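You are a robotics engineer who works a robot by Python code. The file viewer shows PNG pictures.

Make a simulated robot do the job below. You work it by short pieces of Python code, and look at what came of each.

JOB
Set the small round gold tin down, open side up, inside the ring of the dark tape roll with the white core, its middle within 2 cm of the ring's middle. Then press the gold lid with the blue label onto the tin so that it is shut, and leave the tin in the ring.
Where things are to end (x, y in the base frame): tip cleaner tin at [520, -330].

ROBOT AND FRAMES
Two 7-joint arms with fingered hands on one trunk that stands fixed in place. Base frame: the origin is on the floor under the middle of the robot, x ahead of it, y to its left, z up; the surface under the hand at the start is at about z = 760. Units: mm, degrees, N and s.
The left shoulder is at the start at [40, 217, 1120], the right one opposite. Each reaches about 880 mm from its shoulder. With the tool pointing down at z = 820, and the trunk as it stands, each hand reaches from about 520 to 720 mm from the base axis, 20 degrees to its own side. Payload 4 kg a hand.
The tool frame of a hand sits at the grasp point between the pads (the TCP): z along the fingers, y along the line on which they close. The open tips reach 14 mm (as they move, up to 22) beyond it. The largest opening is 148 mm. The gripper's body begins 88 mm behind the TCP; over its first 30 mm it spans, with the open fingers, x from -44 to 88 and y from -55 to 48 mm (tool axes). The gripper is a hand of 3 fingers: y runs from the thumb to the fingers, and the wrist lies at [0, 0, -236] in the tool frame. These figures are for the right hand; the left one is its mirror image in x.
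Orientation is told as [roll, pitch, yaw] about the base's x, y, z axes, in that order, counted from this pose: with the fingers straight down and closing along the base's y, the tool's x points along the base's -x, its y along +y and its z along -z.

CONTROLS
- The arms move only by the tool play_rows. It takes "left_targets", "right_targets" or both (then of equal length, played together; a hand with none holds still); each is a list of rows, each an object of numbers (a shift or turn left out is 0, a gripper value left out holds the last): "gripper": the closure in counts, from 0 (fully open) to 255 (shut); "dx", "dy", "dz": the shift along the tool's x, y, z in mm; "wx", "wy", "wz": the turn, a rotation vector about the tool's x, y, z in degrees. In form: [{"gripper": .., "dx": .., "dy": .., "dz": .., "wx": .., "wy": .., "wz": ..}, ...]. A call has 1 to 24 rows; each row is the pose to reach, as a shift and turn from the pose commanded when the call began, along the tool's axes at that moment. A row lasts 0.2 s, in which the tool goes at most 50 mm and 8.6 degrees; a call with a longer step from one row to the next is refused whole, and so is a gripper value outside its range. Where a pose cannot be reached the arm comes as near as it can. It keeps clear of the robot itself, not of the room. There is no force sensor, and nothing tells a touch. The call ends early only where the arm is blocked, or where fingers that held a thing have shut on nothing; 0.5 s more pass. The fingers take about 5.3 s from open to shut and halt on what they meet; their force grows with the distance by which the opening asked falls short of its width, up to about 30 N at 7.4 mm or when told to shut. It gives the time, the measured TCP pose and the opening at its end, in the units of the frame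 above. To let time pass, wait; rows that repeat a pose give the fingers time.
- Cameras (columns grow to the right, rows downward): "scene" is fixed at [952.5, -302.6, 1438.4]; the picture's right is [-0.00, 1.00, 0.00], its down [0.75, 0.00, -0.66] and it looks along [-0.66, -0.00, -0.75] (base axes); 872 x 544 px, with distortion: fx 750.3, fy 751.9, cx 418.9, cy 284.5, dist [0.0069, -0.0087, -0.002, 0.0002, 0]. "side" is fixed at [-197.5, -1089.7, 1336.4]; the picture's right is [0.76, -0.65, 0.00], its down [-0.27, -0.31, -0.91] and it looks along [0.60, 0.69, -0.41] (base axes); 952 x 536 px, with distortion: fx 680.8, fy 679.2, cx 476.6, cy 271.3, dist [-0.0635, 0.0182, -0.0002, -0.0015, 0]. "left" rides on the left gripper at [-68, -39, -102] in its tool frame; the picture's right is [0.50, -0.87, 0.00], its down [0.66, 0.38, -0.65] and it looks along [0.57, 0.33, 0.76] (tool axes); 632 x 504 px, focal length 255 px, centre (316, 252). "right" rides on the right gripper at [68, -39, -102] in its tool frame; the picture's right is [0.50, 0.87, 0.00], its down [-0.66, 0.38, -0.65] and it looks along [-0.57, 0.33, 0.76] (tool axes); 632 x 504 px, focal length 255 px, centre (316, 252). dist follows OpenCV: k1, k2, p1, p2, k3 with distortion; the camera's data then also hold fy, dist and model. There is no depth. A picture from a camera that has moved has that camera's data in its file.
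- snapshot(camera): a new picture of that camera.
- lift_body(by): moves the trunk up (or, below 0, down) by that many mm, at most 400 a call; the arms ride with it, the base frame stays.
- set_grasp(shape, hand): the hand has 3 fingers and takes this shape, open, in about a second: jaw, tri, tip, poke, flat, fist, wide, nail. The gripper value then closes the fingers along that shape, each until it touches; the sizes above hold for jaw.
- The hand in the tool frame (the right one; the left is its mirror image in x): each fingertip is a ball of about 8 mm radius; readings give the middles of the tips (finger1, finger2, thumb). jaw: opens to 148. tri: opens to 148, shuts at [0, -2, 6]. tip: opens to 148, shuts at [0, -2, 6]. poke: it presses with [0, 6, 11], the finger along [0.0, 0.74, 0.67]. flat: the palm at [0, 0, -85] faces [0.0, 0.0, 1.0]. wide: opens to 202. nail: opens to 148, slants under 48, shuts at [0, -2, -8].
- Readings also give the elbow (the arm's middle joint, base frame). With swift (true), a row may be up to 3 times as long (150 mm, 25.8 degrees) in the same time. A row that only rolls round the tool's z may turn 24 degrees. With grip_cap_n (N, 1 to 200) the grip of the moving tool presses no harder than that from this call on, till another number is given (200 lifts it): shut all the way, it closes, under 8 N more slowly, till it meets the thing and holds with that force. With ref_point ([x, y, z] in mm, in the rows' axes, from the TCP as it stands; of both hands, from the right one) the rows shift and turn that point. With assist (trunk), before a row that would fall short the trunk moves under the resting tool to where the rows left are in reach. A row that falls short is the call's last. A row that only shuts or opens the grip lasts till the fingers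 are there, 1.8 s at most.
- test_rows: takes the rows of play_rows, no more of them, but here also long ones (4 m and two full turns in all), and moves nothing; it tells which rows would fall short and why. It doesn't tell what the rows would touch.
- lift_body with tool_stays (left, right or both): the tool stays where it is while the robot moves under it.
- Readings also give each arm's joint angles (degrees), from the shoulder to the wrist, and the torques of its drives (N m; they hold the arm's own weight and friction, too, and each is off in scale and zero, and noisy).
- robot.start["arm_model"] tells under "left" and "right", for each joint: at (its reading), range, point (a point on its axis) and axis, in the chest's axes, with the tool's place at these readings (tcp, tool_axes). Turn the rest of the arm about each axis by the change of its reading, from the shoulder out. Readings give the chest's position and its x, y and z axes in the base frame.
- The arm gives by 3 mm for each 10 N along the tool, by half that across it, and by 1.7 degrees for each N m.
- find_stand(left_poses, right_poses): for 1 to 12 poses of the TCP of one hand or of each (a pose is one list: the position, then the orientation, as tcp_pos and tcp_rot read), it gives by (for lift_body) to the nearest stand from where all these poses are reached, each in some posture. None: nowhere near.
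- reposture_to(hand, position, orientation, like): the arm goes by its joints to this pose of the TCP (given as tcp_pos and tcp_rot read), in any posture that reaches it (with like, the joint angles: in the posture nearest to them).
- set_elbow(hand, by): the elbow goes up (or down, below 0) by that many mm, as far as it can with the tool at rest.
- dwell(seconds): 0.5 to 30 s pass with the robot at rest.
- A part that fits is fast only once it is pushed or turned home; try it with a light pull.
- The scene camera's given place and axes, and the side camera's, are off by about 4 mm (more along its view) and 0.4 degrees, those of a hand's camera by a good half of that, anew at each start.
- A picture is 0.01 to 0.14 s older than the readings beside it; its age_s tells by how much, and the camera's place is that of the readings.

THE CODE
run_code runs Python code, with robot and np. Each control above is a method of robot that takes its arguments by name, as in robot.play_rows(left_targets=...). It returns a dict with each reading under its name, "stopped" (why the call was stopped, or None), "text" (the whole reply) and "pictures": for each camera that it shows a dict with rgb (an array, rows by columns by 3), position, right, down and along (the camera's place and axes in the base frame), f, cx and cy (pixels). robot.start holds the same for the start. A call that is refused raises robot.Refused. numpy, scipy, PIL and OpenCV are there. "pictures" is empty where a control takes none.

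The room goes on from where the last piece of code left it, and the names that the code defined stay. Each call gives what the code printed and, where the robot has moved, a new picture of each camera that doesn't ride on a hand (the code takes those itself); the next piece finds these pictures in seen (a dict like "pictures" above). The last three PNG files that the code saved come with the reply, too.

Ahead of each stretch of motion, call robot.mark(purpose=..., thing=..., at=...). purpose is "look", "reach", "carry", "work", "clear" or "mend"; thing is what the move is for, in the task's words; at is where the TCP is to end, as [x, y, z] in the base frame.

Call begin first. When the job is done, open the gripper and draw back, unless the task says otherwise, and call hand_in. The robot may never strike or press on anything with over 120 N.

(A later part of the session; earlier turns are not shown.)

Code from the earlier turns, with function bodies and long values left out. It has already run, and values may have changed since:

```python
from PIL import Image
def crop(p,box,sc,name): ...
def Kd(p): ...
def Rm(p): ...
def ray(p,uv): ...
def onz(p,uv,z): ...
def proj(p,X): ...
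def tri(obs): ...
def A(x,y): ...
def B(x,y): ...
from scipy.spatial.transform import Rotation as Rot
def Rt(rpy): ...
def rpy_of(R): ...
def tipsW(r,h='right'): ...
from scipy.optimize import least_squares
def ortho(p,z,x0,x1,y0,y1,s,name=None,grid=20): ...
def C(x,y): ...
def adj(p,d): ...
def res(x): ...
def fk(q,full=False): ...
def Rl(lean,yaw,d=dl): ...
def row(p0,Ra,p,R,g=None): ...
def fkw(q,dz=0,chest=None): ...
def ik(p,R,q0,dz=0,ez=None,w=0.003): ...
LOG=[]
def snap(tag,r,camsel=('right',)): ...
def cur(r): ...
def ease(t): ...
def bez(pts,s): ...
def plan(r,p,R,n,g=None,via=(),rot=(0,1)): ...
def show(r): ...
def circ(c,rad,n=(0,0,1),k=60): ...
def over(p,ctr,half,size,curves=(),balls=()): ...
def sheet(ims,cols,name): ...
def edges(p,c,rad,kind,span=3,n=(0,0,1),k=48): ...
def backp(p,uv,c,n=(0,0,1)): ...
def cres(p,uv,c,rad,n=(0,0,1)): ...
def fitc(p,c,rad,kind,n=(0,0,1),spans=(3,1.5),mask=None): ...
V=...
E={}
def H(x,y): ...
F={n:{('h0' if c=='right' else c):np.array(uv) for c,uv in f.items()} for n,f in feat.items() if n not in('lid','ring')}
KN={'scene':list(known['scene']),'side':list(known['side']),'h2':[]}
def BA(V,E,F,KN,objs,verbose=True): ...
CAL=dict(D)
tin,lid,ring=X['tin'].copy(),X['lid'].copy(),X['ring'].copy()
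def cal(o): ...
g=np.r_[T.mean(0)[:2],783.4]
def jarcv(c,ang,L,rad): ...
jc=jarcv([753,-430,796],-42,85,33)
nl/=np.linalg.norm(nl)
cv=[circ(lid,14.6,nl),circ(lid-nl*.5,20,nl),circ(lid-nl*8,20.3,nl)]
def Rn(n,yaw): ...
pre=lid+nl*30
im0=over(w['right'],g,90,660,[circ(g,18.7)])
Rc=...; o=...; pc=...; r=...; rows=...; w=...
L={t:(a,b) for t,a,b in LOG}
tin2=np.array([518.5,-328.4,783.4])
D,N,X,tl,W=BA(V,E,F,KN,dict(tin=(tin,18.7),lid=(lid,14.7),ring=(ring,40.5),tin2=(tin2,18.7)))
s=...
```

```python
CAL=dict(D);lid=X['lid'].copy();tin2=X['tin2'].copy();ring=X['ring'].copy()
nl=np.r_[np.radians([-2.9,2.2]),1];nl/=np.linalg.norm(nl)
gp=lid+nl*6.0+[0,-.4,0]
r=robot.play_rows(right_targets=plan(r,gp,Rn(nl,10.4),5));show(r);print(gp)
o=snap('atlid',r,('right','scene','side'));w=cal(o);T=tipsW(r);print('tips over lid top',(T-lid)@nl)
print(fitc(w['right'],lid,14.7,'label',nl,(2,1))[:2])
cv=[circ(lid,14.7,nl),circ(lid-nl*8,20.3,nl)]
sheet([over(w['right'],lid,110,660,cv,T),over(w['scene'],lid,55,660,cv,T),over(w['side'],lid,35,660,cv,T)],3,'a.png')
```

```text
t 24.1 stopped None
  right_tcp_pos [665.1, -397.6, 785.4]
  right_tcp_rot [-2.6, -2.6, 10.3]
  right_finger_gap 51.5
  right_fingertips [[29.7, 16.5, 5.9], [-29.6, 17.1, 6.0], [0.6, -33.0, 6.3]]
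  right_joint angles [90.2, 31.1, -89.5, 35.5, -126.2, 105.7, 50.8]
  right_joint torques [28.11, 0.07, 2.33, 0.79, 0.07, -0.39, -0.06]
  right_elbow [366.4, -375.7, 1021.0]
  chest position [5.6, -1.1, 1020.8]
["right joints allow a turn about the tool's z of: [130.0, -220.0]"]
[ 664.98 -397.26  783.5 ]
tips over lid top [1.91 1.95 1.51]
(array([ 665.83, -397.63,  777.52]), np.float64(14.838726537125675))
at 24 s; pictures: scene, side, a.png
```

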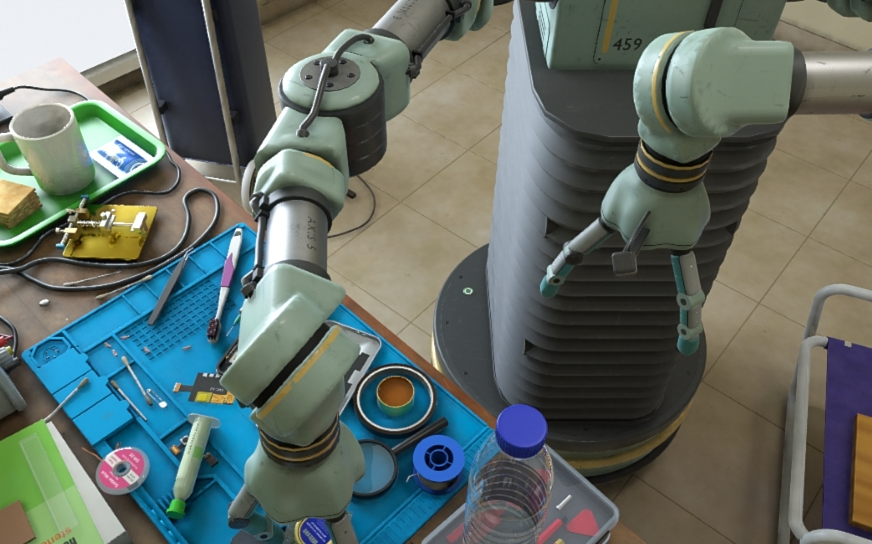

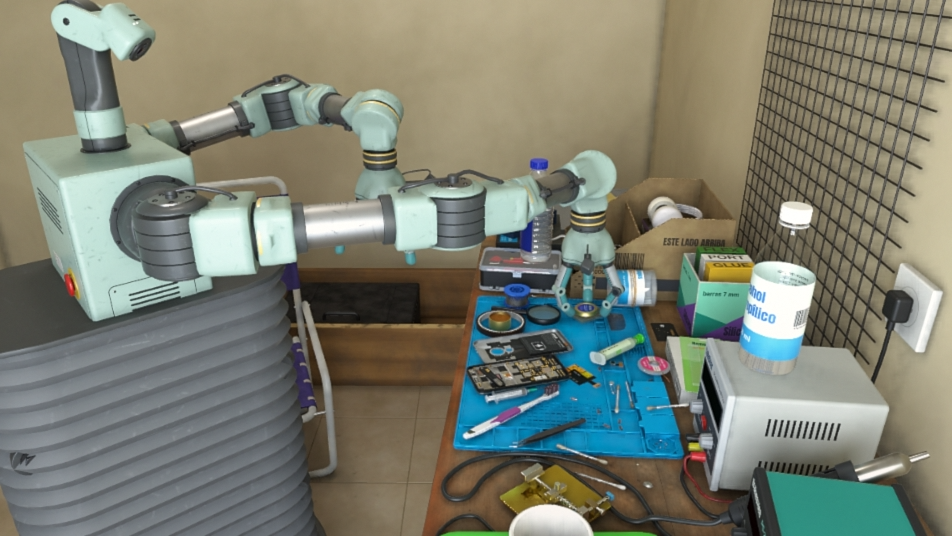

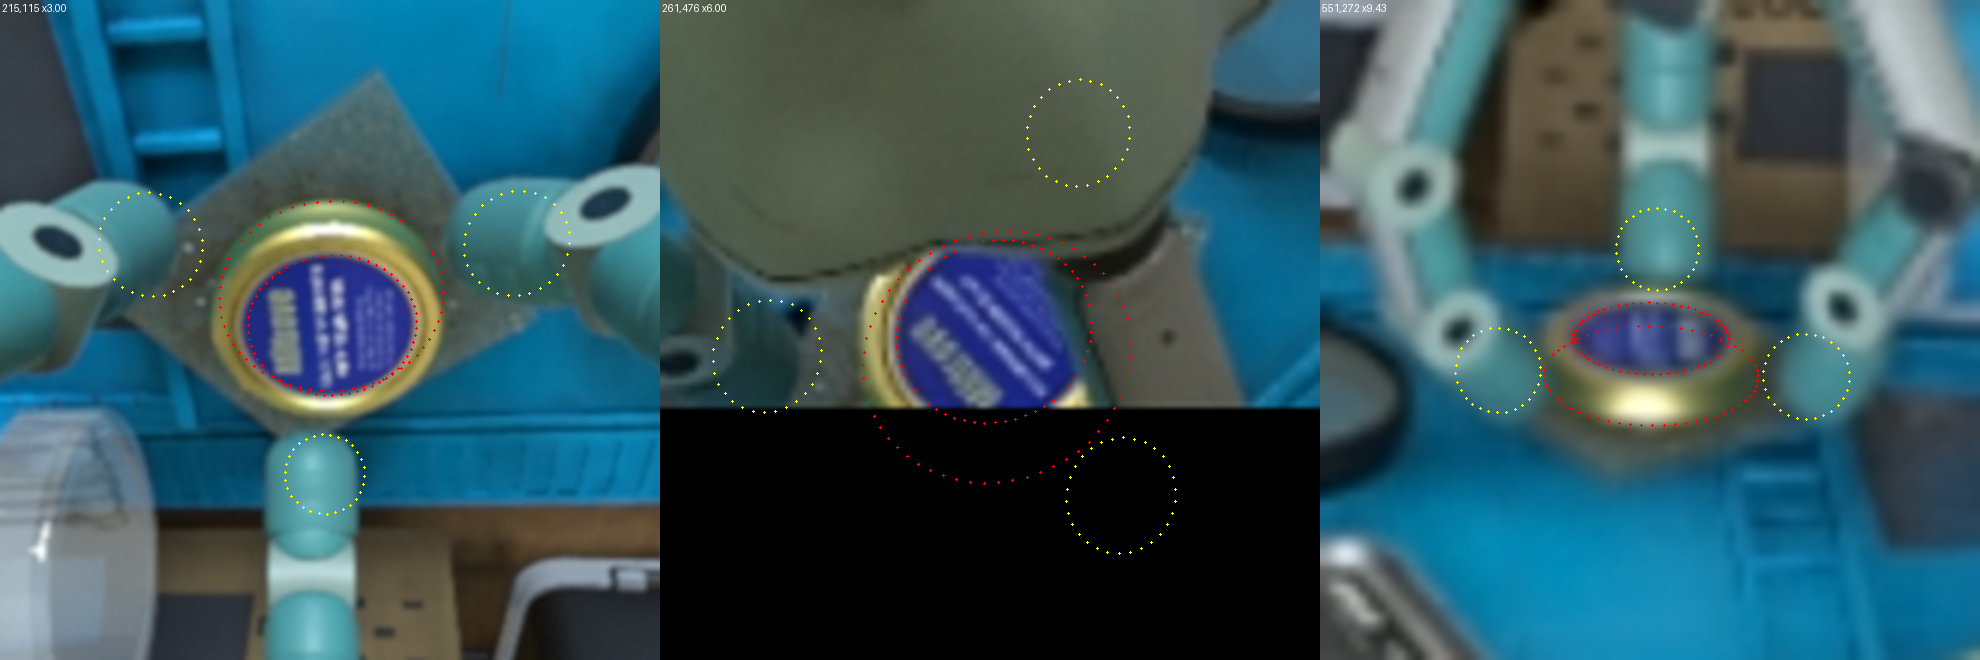

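```python
r=robot.play_rows(right_targets=[dict(dz=1.2),dict(dz=1.9),dict(dz=1.9,gripper=255)],grip_cap_n=6);show(r)
o=snap('lidgrip',r,('right','scene','side'));w=cal(o);T=tipsW(r);print('tips over lid top',(T-lid)@nl)
print(fitc(w['right'],lid,14.7,'label',nl,(3,1))[:2])
sheet([over(w['right'],lid,110,660,cv,T),over(w['scene'],lid,55,660,cv,T),over(w['side'],lid,35,660,cv,T)],3,'a.png')
```

```text
t 27.9 stopped None
  right_tcp_pos [663.4, -398.5, 783.0]
  right_tcp_rot [-2.5, -2.5, 10.2]
  right_finger_gap 36.8
  right_fingertips [[27.3, 16.3, 5.6], [-6.8, 3.5, 3.2], [0.1, -29.0, 5.4]]
  right_joint angles [90.0, 31.2, -89.5, 35.6, -126.2, 105.7, 50.9]
  right_joint torques [27.13, -0.18, 1.84, 0.85, -0.04, -0.64, -0.05]
  right_elbow [367.9, -379.9, 1022.4]
  chest position [5.0, -1.3, 1020.6]
["right joints allow a turn about the tool's z of: [130.0, -220.0]"]
tips over lid top [-0.05  2.33  0.03]
(array([ 665.61, -398.98,  777.52]), np.float64(15.754841754880657))
at 28 s; pictures: scene, side, a.png
```

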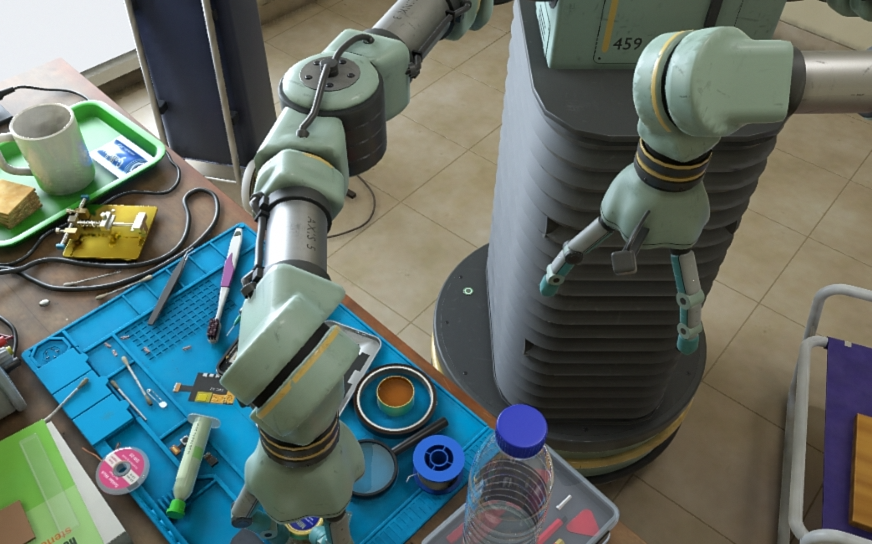

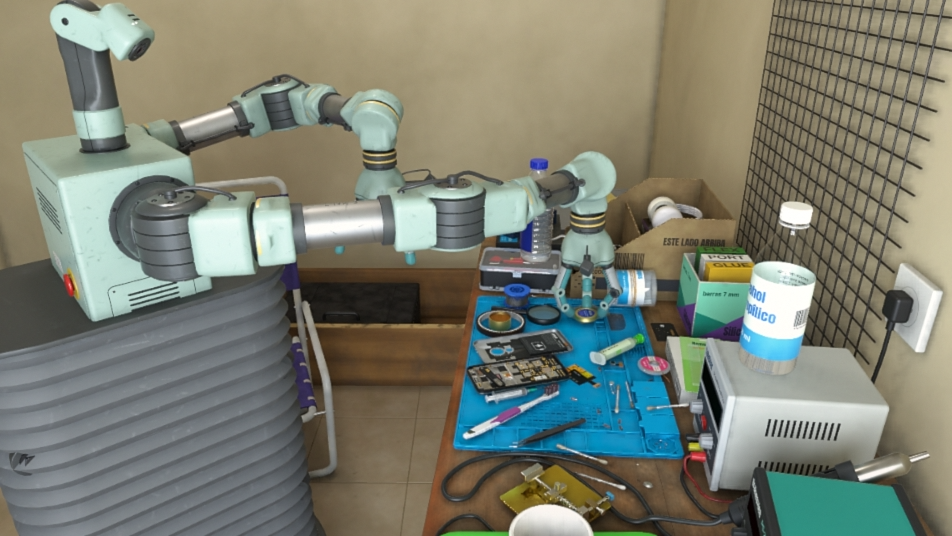

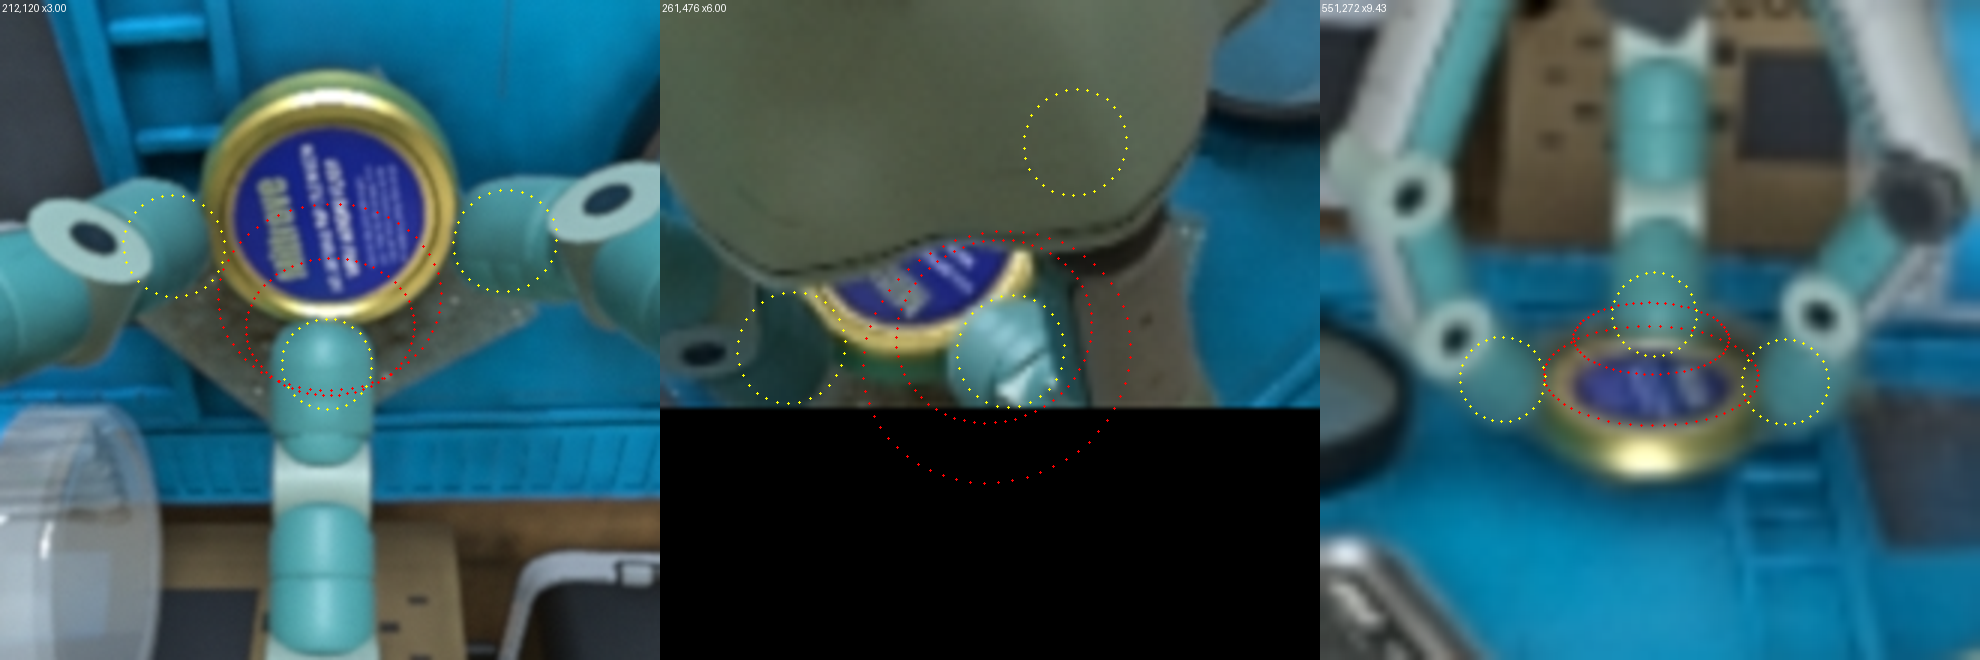

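```python
g=backp(w['right'],[(212+328/3,120+215/3)],lid,nl)[0]
a=fitc(w['right'],g,14.7,'label',nl,(2,1));print(g,a[:2],len(a[2]),a[3])
s=least_squares(lambda x:cres(w['right'],a[2],x[:3],14.8,np.r_[x[3:5],1]/np.linalg.norm(np.r_[x[3:5],1])),np.r_[a[0],tl]);print('alone',s.x[:3],np.degrees(s.x[3:]))
L={t:(a_,b) for t,a_,b in LOG}
ims=[]
for t in ('prelid','atlid','lidgrip'):
    ims.append(ortho(adj(L[t][1]['right'],CAL['right']),769,605,715,-460,-350,6,grid=10))
sheet(ims,3,'a.png')
ims=[Image.fromarray(L[t][1]['right']['rgb']).crop((200,120,440,360)).resize((660,660),Image.BICUBIC) for t in ('prelid','atlid')]
df=np.abs(L['prelid'][1]['right']['rgb'].astype(int)-L['atlid'][1]['right']['rgb'].astype(int))*3
ims.append(Image.fromarray(np.clip(df,0,255).astype(np.uint8)).crop((200,120,440,360)).resize((660,660),Image.BICUBIC))
sheet(ims,3,'b.png')
ims=[Image.fromarray(L[t][1]['side']['rgb']).crop((556,280,616,340)).resize((660,660),Image.LANCZOS) for t in ('prelid','atlid','lidgrip')]
sheet(ims,3,'c.png')
```

```text
[ 648.62 -411.79  777.24] (array([ 649.4 , -411.13,  777.24]), np.float64(14.911001158319745)) 42 0.136691728797123
alone [ 649.08 -411.35  777.92] [-3.29  2.2 ]
at 28 s; pictures: a.png, b.png, c.png
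```

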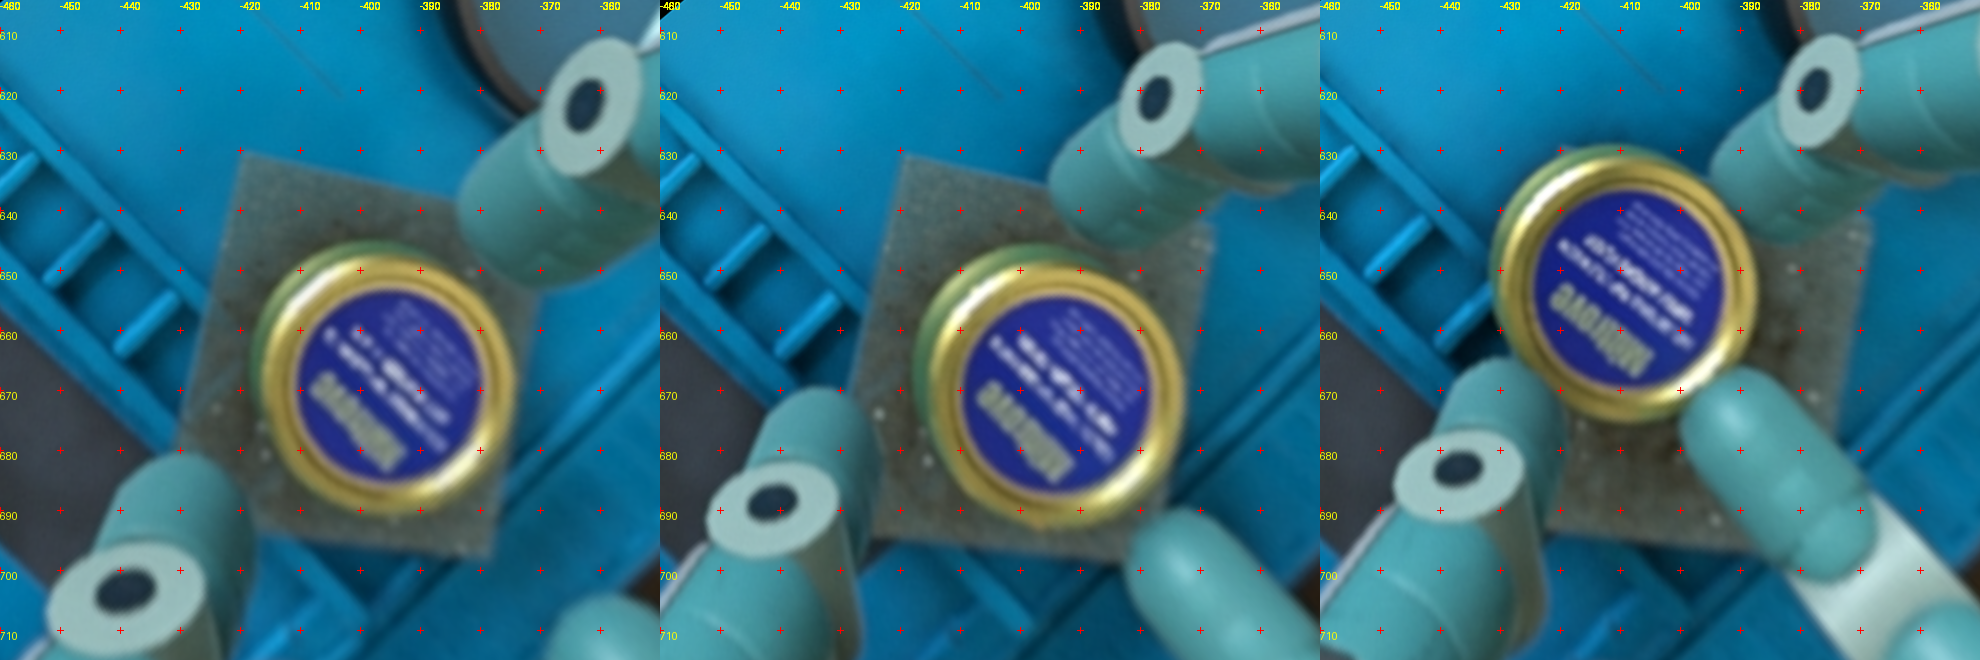

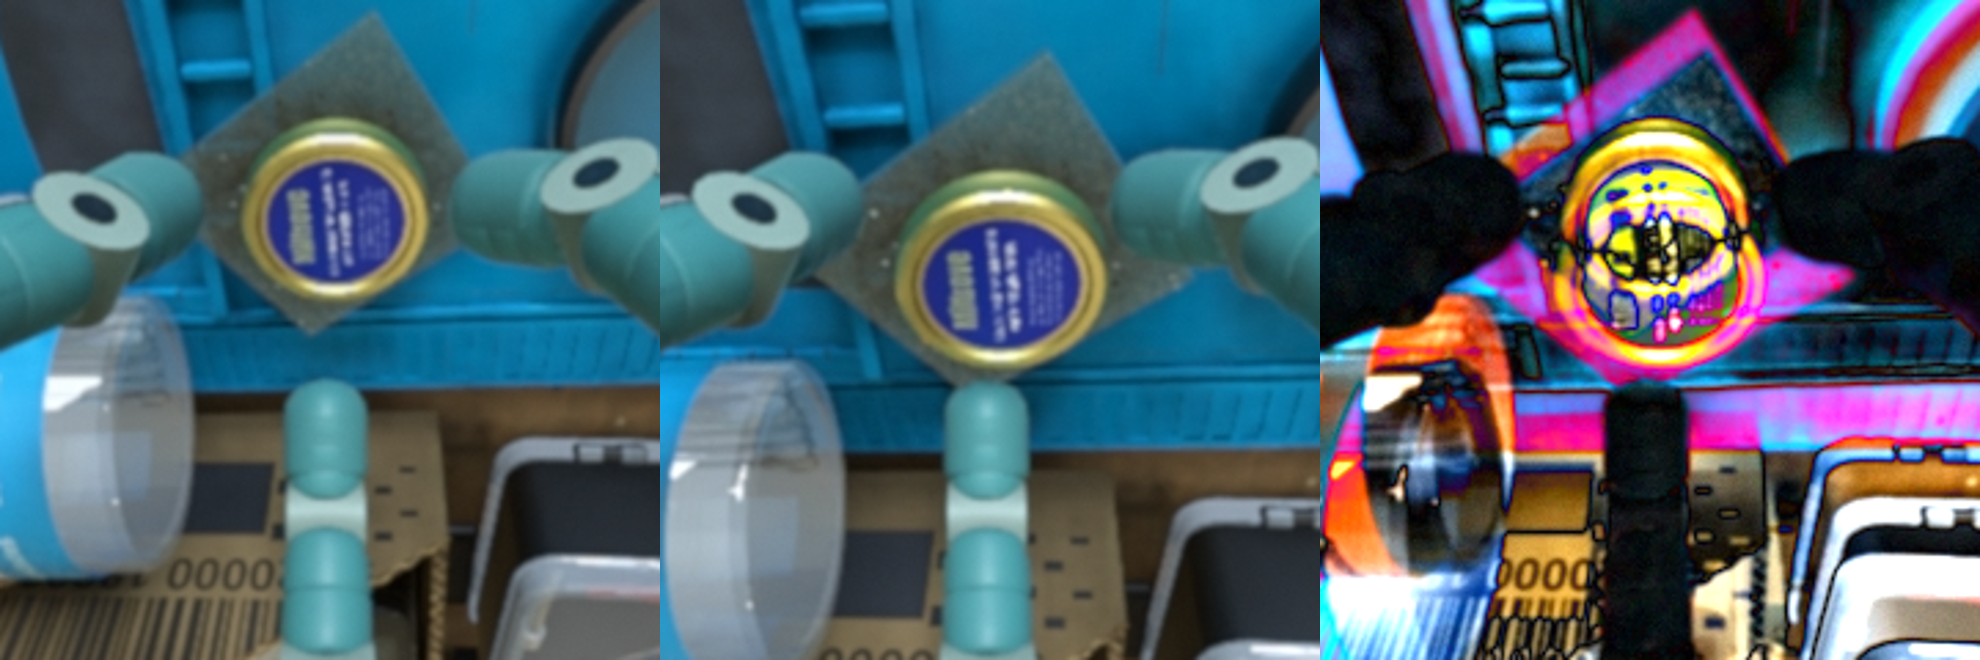

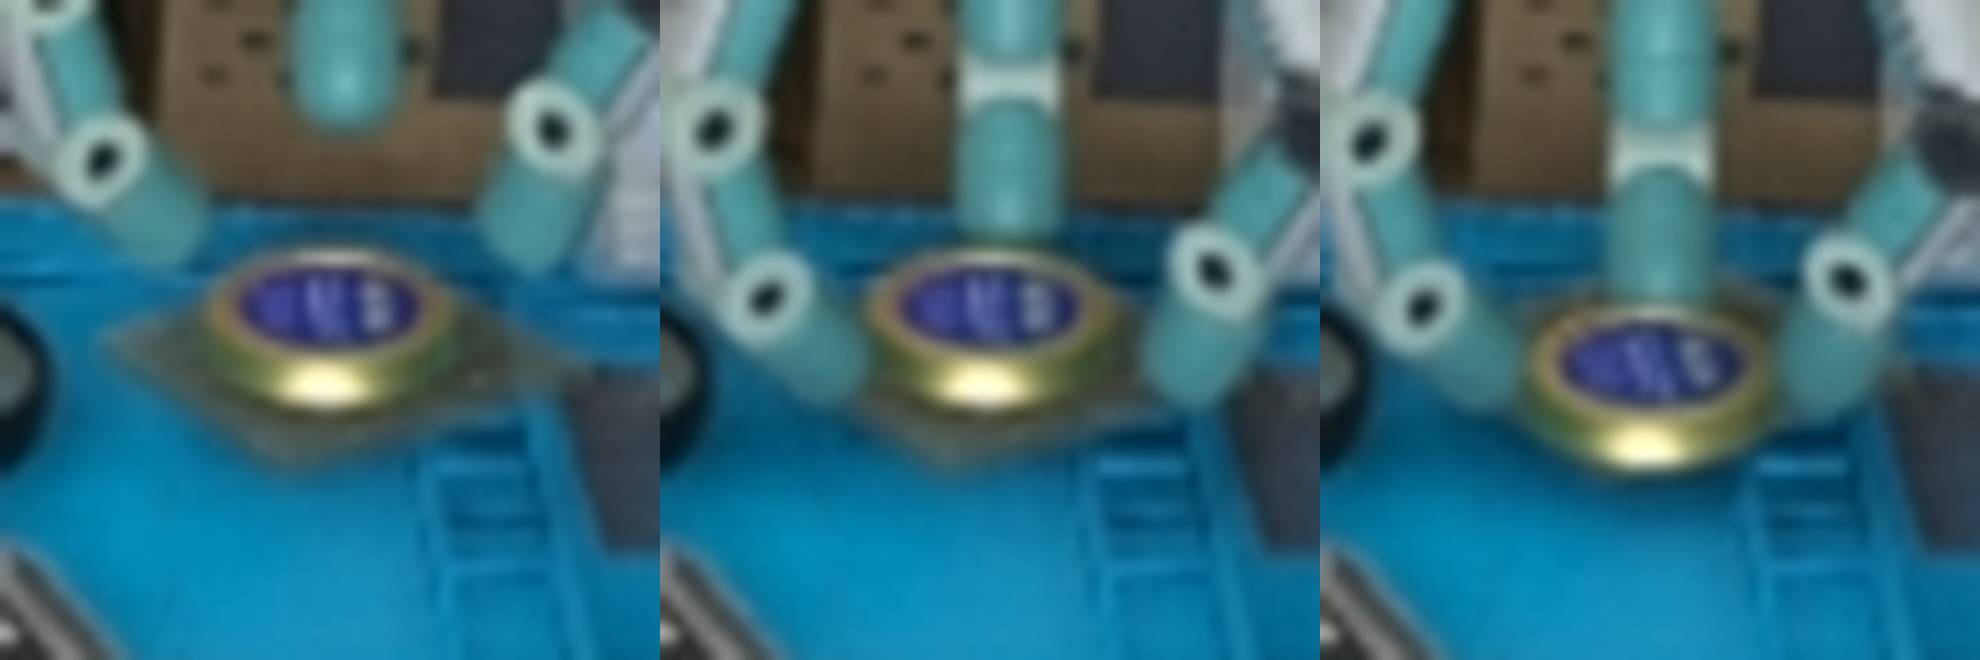

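```python
def inhand(r,w,g,n):
    a=fitc(w['right'],g,14.8,'label',n,(2.5,1))
    s=least_squares(lambda x:cres(w['right'],a[2],x[:3],14.8,np.r_[x[3:5],1]/np.linalg.norm(np.r_[x[3:5],1])),np.r_[a[0],np.array(n[:2])/n[2]],loss='cauchy',f_scale=.3)
    nn=np.r_[s.x[3:5],1];nn/=np.linalg.norm(nn);pc,Rc=cur(r)
    ct,nt=Rc.T@(s.x[:3]-pc),Rc.T@nn
    print('lid',s.x[:3],'tilt',np.degrees(s.x[3:]),'in tool',ct,np.degrees(nt[:2]),len(a[2]),round(np.std(s.fun),2))
    return s.x[:3],nn,ct,nt
c0,n0,ct,nt=inhand(r,w,np.array([649.3,-411.2,777.5]),nl)
pc,Rc=cur(r)
robot.mark(purpose='carry',thing='gold lid with the blue label',at=[float(v) for v in tin2+(pc-c0)+[0,0,1]])
r=robot.play_rows(right_targets=[dict(dz=-z) for z in (1.5,5,10,15,18)]);show(r)
o=snap('lidlift',r,('right','scene','side'));w=cal(o);T=tipsW(r);pc,Rc=cur(r)
g=pc+Rc@ct;n_=Rc@nt
cv=[circ(g,14.8,n_),circ(g-n_*8,20.3,n_)]
sheet([over(w['right'],g,110,660,cv,T),over(w['scene'],g,55,660,cv,T),over(w['side'],g,35,660,cv,T)],3,'a.png')
c1,n1,ct1,nt1=inhand(r,w,g,n_)
```

```text
lid [ 649.06 -411.37  777.94] tilt [-3.06  2.3 ] in tool [16.59 -9.93  4.78] [0.1 0.3] 42 0.13
t 29.5 stopped None
  right_tcp_pos [665.0, -397.4, 798.9]
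  right_tcp_rot [-2.6, -2.6, 10.2]
  right_finger_gap 30.4
  right_fingertips [[23.3, 15.0, 6.4], [-6.3, 2.6, 3.5], [0.0, -26.3, 5.2]]
  right_joint angles [91.9, 31.6, -90.3, 36.7, -126.4, 107.5, 50.6]
  right_joint torques [30.19, -0.34, 2.56, 0.69, 0.17, -0.19, -0.03]
  right_elbow [370.5, -383.0, 1031.3]
  chest position [5.8, -1.8, 1020.5]
["right joints allow a turn about the tool's z of: [130.0, -220.0]"]
lid [ 650.63 -411.09  797.34] tilt [-2.24  0.81] in tool [ 16.62 -10.88   1.3 ] [-0.54 -1.41] 15 0.28
at 30 s; pictures: scene, side, a.png
```

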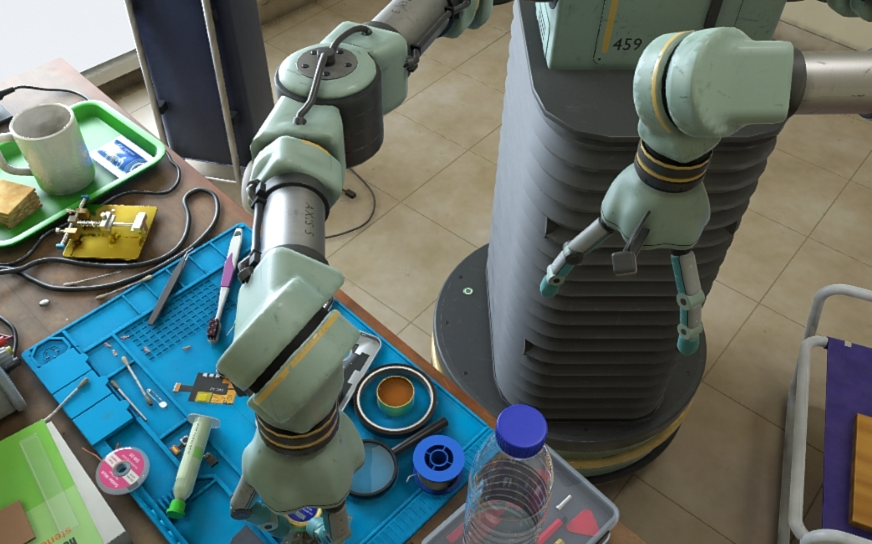

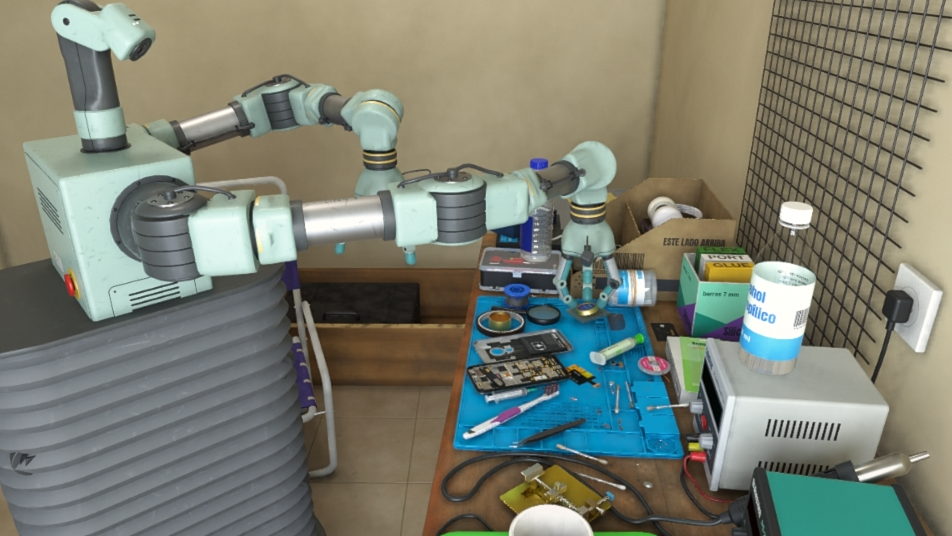

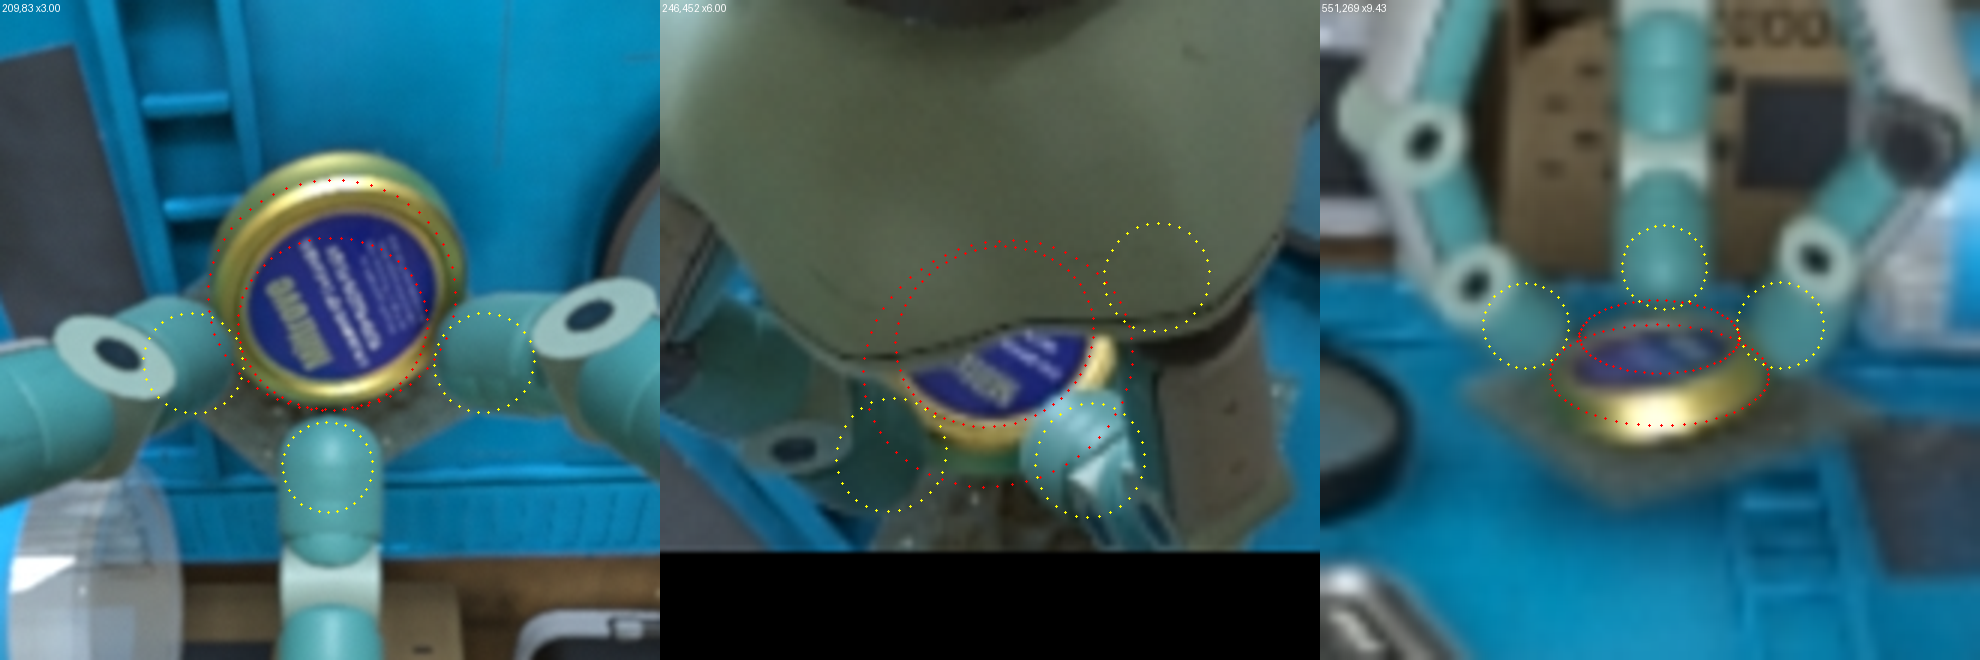

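```python
def fit5(p,c,n,rad=14.8,spans=(3,2,1),kind='label'):
    x=np.r_[c,np.array(n[:2])/n[2]]
    for sp in spans:
        nn=np.r_[x[3:5],1];nn/=np.linalg.norm(nn)
        uv=edges(p,x[:3],rad,kind,sp,nn,72)
        s=least_squares(lambda x:cres(p,uv,x[:3],rad,np.r_[x[3:5],1]/np.linalg.norm(np.r_[x[3:5],1])),x,loss='cauchy',f_scale=.3,x_scale=[1,1,1,.05,.05]);x=s.x
    nn=np.r_[x[3:5],1];nn/=np.linalg.norm(nn);ok=np.abs(s.fun)<.6
    return x[:3],nn,uv[ok],np.std(s.fun[ok])
def inhand(r,w,g,n):
    c,nn,uv,sd_=fit5(w['right'],g,n,spans=(2,1.2,.8));pc,Rc=cur(r);ct,nt=Rc.T@(c-pc),Rc.T@nn
    print('lid',c,'tilt',np.degrees(nn[:2]),'in tool',ct,np.degrees(nt[:2]),len(uv),round(sd_,2));return c,nn,ct,nt
g=backp(w['right'],[(209+342/3,83+297/3)],[0,0,791],(0,0,1))[0]
c1,n1,ct1,nt1=inhand(r,w,g,n_)
o=snap('lidlift2',r,('right','scene','side'));w=cal(o)
print(robot.snapshot(camera='right')['text'])
c1,n1,ct1,nt1=inhand(r,w,c1,n1)
print('tips rel lid: height',(T-c1)@n1,'radius',np.linalg.norm((T-c1)-np.outer((T-c1)@n1,n1),axis=1))
cv=[circ(c1,14.8,n1),circ(c1-n1*8,20.3,n1)]
sheet([over(w['right'],c1,70,660,cv),over(w['scene'],c1,55,660,cv),over(w['side'],c1,30,660,cv)],3,'a.png')
```

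```text
lid [ 647.22 -411.26  791.43] tilt [-3.67 13.73] in tool [ 20.28 -10.18   7.03] [-1.34 11.64] 67 0.13
taken
lid [ 647.19 -411.29  791.52] tilt [-3.68 13.78] in tool [ 20.3  -10.21   6.94] [-1.34 11.68] 68 0.14
tips rel lid: height [ 5.6   6.6  -1.11] radius [24.77 28.98 25.94]
at 30 s; pictures: a.png
```

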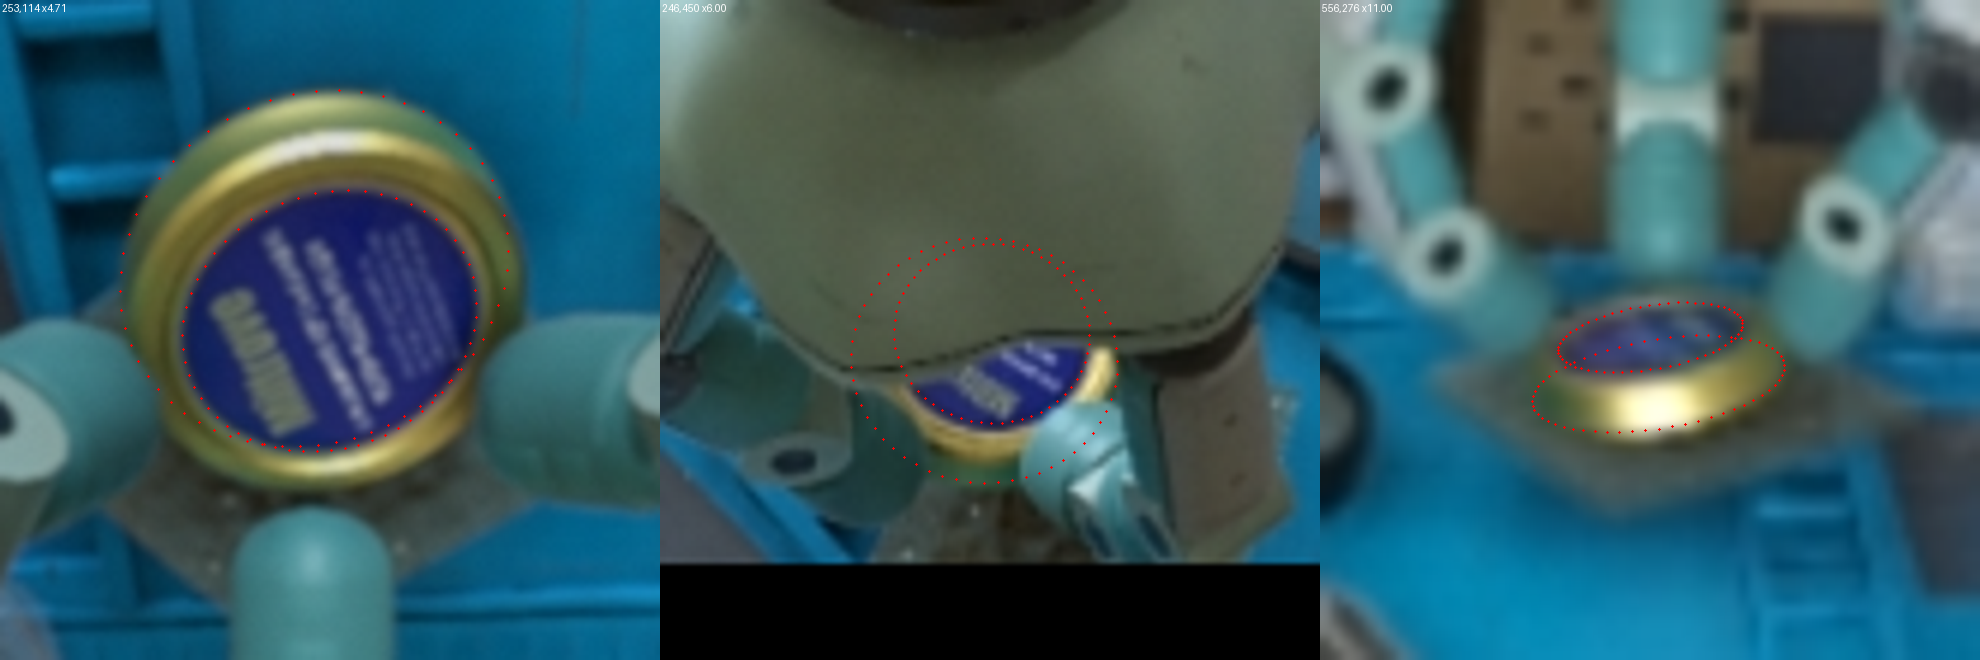

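```python
def level(Rc,nt):
    n=Rc@nt;ax=np.cross(n,[0,0,1]);s=np.linalg.norm(ax)
    return Rot.from_rotvec(ax/s*np.arcsin(s)).as_matrix()@Rc
pc,Rc=cur(r);R2=level(Rc,nt1);print(rpy_of(R2))
p2=np.array([604,-420,791.])-R2@ct1
print(robot.test_rows(right_targets=[row(pc,Rc,p2,R2),row(pc,Rc,tin2+[0,0,14]-R2@ct1,R2),row(pc,Rc,tin2-R2@ct1,R2)])['text'])
r=robot.play_rows(right_targets=plan(r,p2,R2,8));show(r)
o=snap('lidmid',r,('right','scene','side'));w=cal(o);T=tipsW(r);pc,Rc=cur(r)
g=pc+Rc@ct1;n_=Rc@nt1
cv=[circ(g,14.8,n_),circ(g-n_*8,20.3,n_)]
sheet([over(w['right'],g,70,660,cv),over(w['scene'],g,55,660,cv),over(w['side'],g,30,660,cv)],3,'a.png')
c2,n2,ct2,nt2=inhand(r,w,g,n_)
```

```text
[11.77 -1.34  9.7 ]
every row is in reach
right fingertips at the last pose, as now bent (base frame): [[509.0, -306.0, 790.0], [539.0, -313.0, 790.0], [540.0, -342.0, 782.0]]
t 31.5 stopped None
  right_tcp_pos [620.2, -407.8, 800.9]
  right_tcp_rot [11.8, -1.4, 9.8]
  right_finger_gap 30.8
  right_fingertips [[23.2, 15.1, 4.8], [-3.5, 2.1, 4.0], [-0.4, -25.8, 4.8]]
  right_joint angles [90.4, 39.7, -86.6, 40.3, -118.1, 113.5, 43.8]
  right_joint torques [27.39, 0.47, 2.78, 1.21, 0.45, 0.06, -0.03]
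  right_elbow [338.6, -425.4, 1025.3]
  chest position [5.6, -2.2, 1020.5]
["right joints allow a turn about the tool's z of: [140.0, -210.0]"]
lid [ 601.36 -419.85  791.52] tilt [-0.09 -1.19] in tool [ 20.84 -10.3    6.91] [-1.1  10.58] 70 0.17
at 32 s; pictures: scene, side, a.png
```

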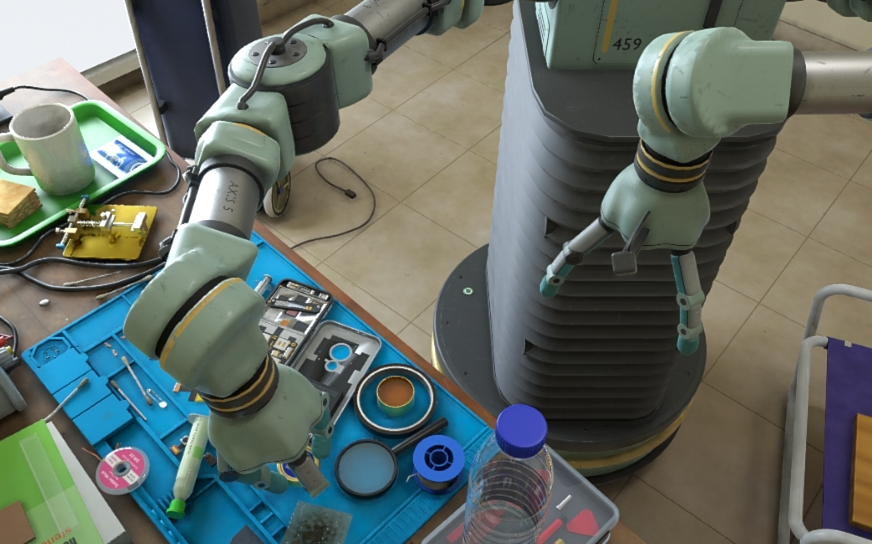

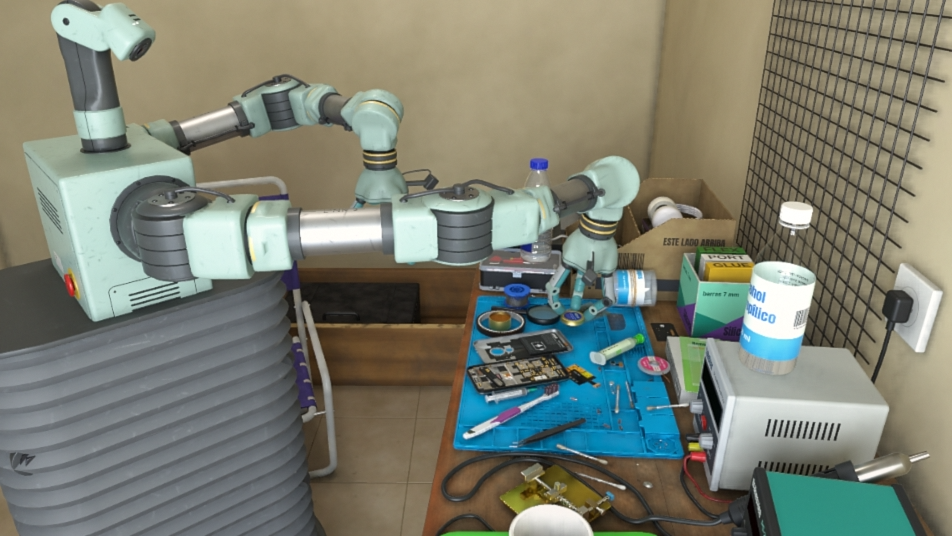

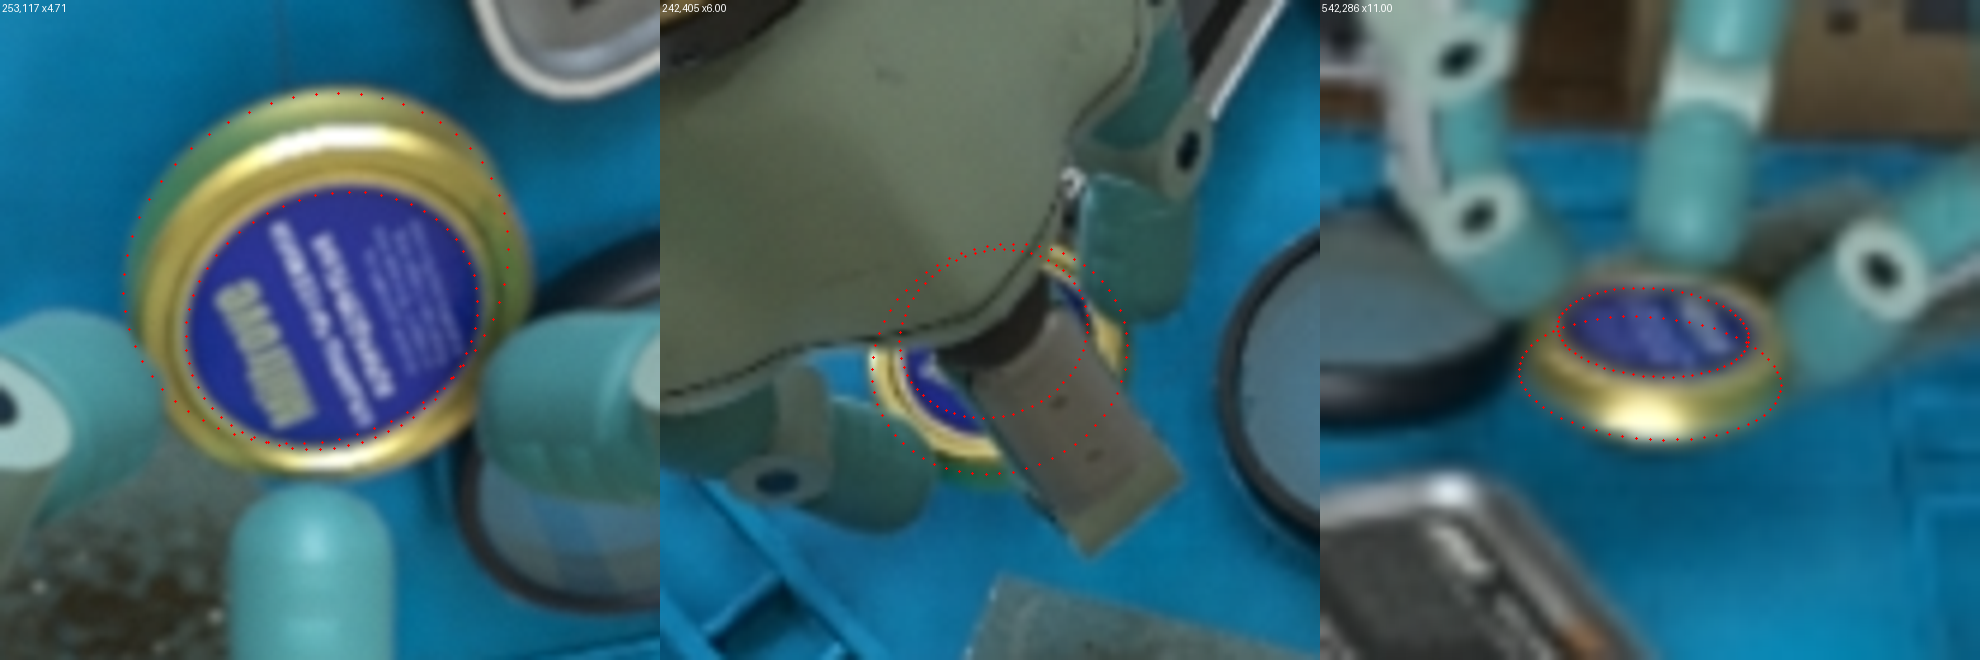

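```python
def inhand(r,w,g,n):
    c,nn,uv,sd_=fit5(w['right'],g,n,rad=14.95,spans=(2,1.2,.8));pc,Rc=cur(r);ct,nt=Rc.T@(c-pc),Rc.T@nn
    print('lid',c,'tilt',np.degrees(nn[:2]),'in tool',ct,np.degrees(nt[:2]),len(uv),round(sd_,2));return c,nn,ct,nt
c2,n2,ct2,nt2=inhand(r,w,c2,n2)
pc,Rc=cur(r);R3=level(Rc,nt2)
p3=tin2+[0.8,0,13]-R3@ct2
r=robot.play_rows(right_targets=plan(r,p3,R3,10,via=[(pc+p3)/2+[0,0,10],p3+[0,0,6]]));show(r)
o=snap('lidover',r,('right','scene','side','left') if False else ('right','scene','side'));w=cal(o);T=tipsW(r);pc,Rc=cur(r)
g=pc+Rc@ct2;n_=Rc@nt2
c3,n3,ct3,nt3=inhand(r,w,g,n_)
print('tin',tin2,'ring seen from hand',fitc(w['right'],ring,40,'ring')[:2],'ring',ring)
cv=[circ(c3,14.95,n3),circ(c3-n3*7.7,20.3,n3),circ(tin2,19.2),circ(tin2-[0,0,19],19)]
sheet([over(w['right'],g,100,660,cv),over(w['scene'],g,55,660,cv),over(w['side'],g,30,660,cv),over(w['right'],g,100,660),over(w['scene'],g,55,660),over(w['side'],g,30,660)],3,'a.png')
```

```text
lid [ 601.75 -419.25  790.51] tilt [-0.06 -1.15] in tool [20.38 -9.99  8.02] [-1.15 10.61] 69 0.15
t 34.8 stopped None
  right_tcp_pos [539.3, -318.3, 805.9]
  right_tcp_rot [11.0, -0.9, 9.7]
  right_finger_gap 30.1
  right_fingertips [[24.8, 14.6, 6.0], [-3.5, 2.1, 4.0], [-0.4, -25.8, 4.8]]
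  right_joint angles [86.4, 51.7, -80.3, 84.7, -119.5, 111.3, 77.3]
  right_joint torques [24.21, 0.36, 4.36, 1.08, 0.29, -0.12, -0.02]
  right_elbow [289.7, -485.2, 1010.2]
  chest position [5.3, -2.1, 1020.5]
["right joints allow a turn about the tool's z of: [120.0, -250.0]"]
lid [ 522.75 -328.88  794.3 ] tilt [0.37 1.11] in tool [18.28 -9.66  9.65] [-1.45 11.94] 70 0.15
tin [ 518.49 -328.65  783.68] ring seen from hand (array([ 520.  , -329.77,  774.02]), np.float64(39.61122658849942)) ring [ 520.3  -328.65  774.02]
at 35 s; pictures: scene, side, a.png
```

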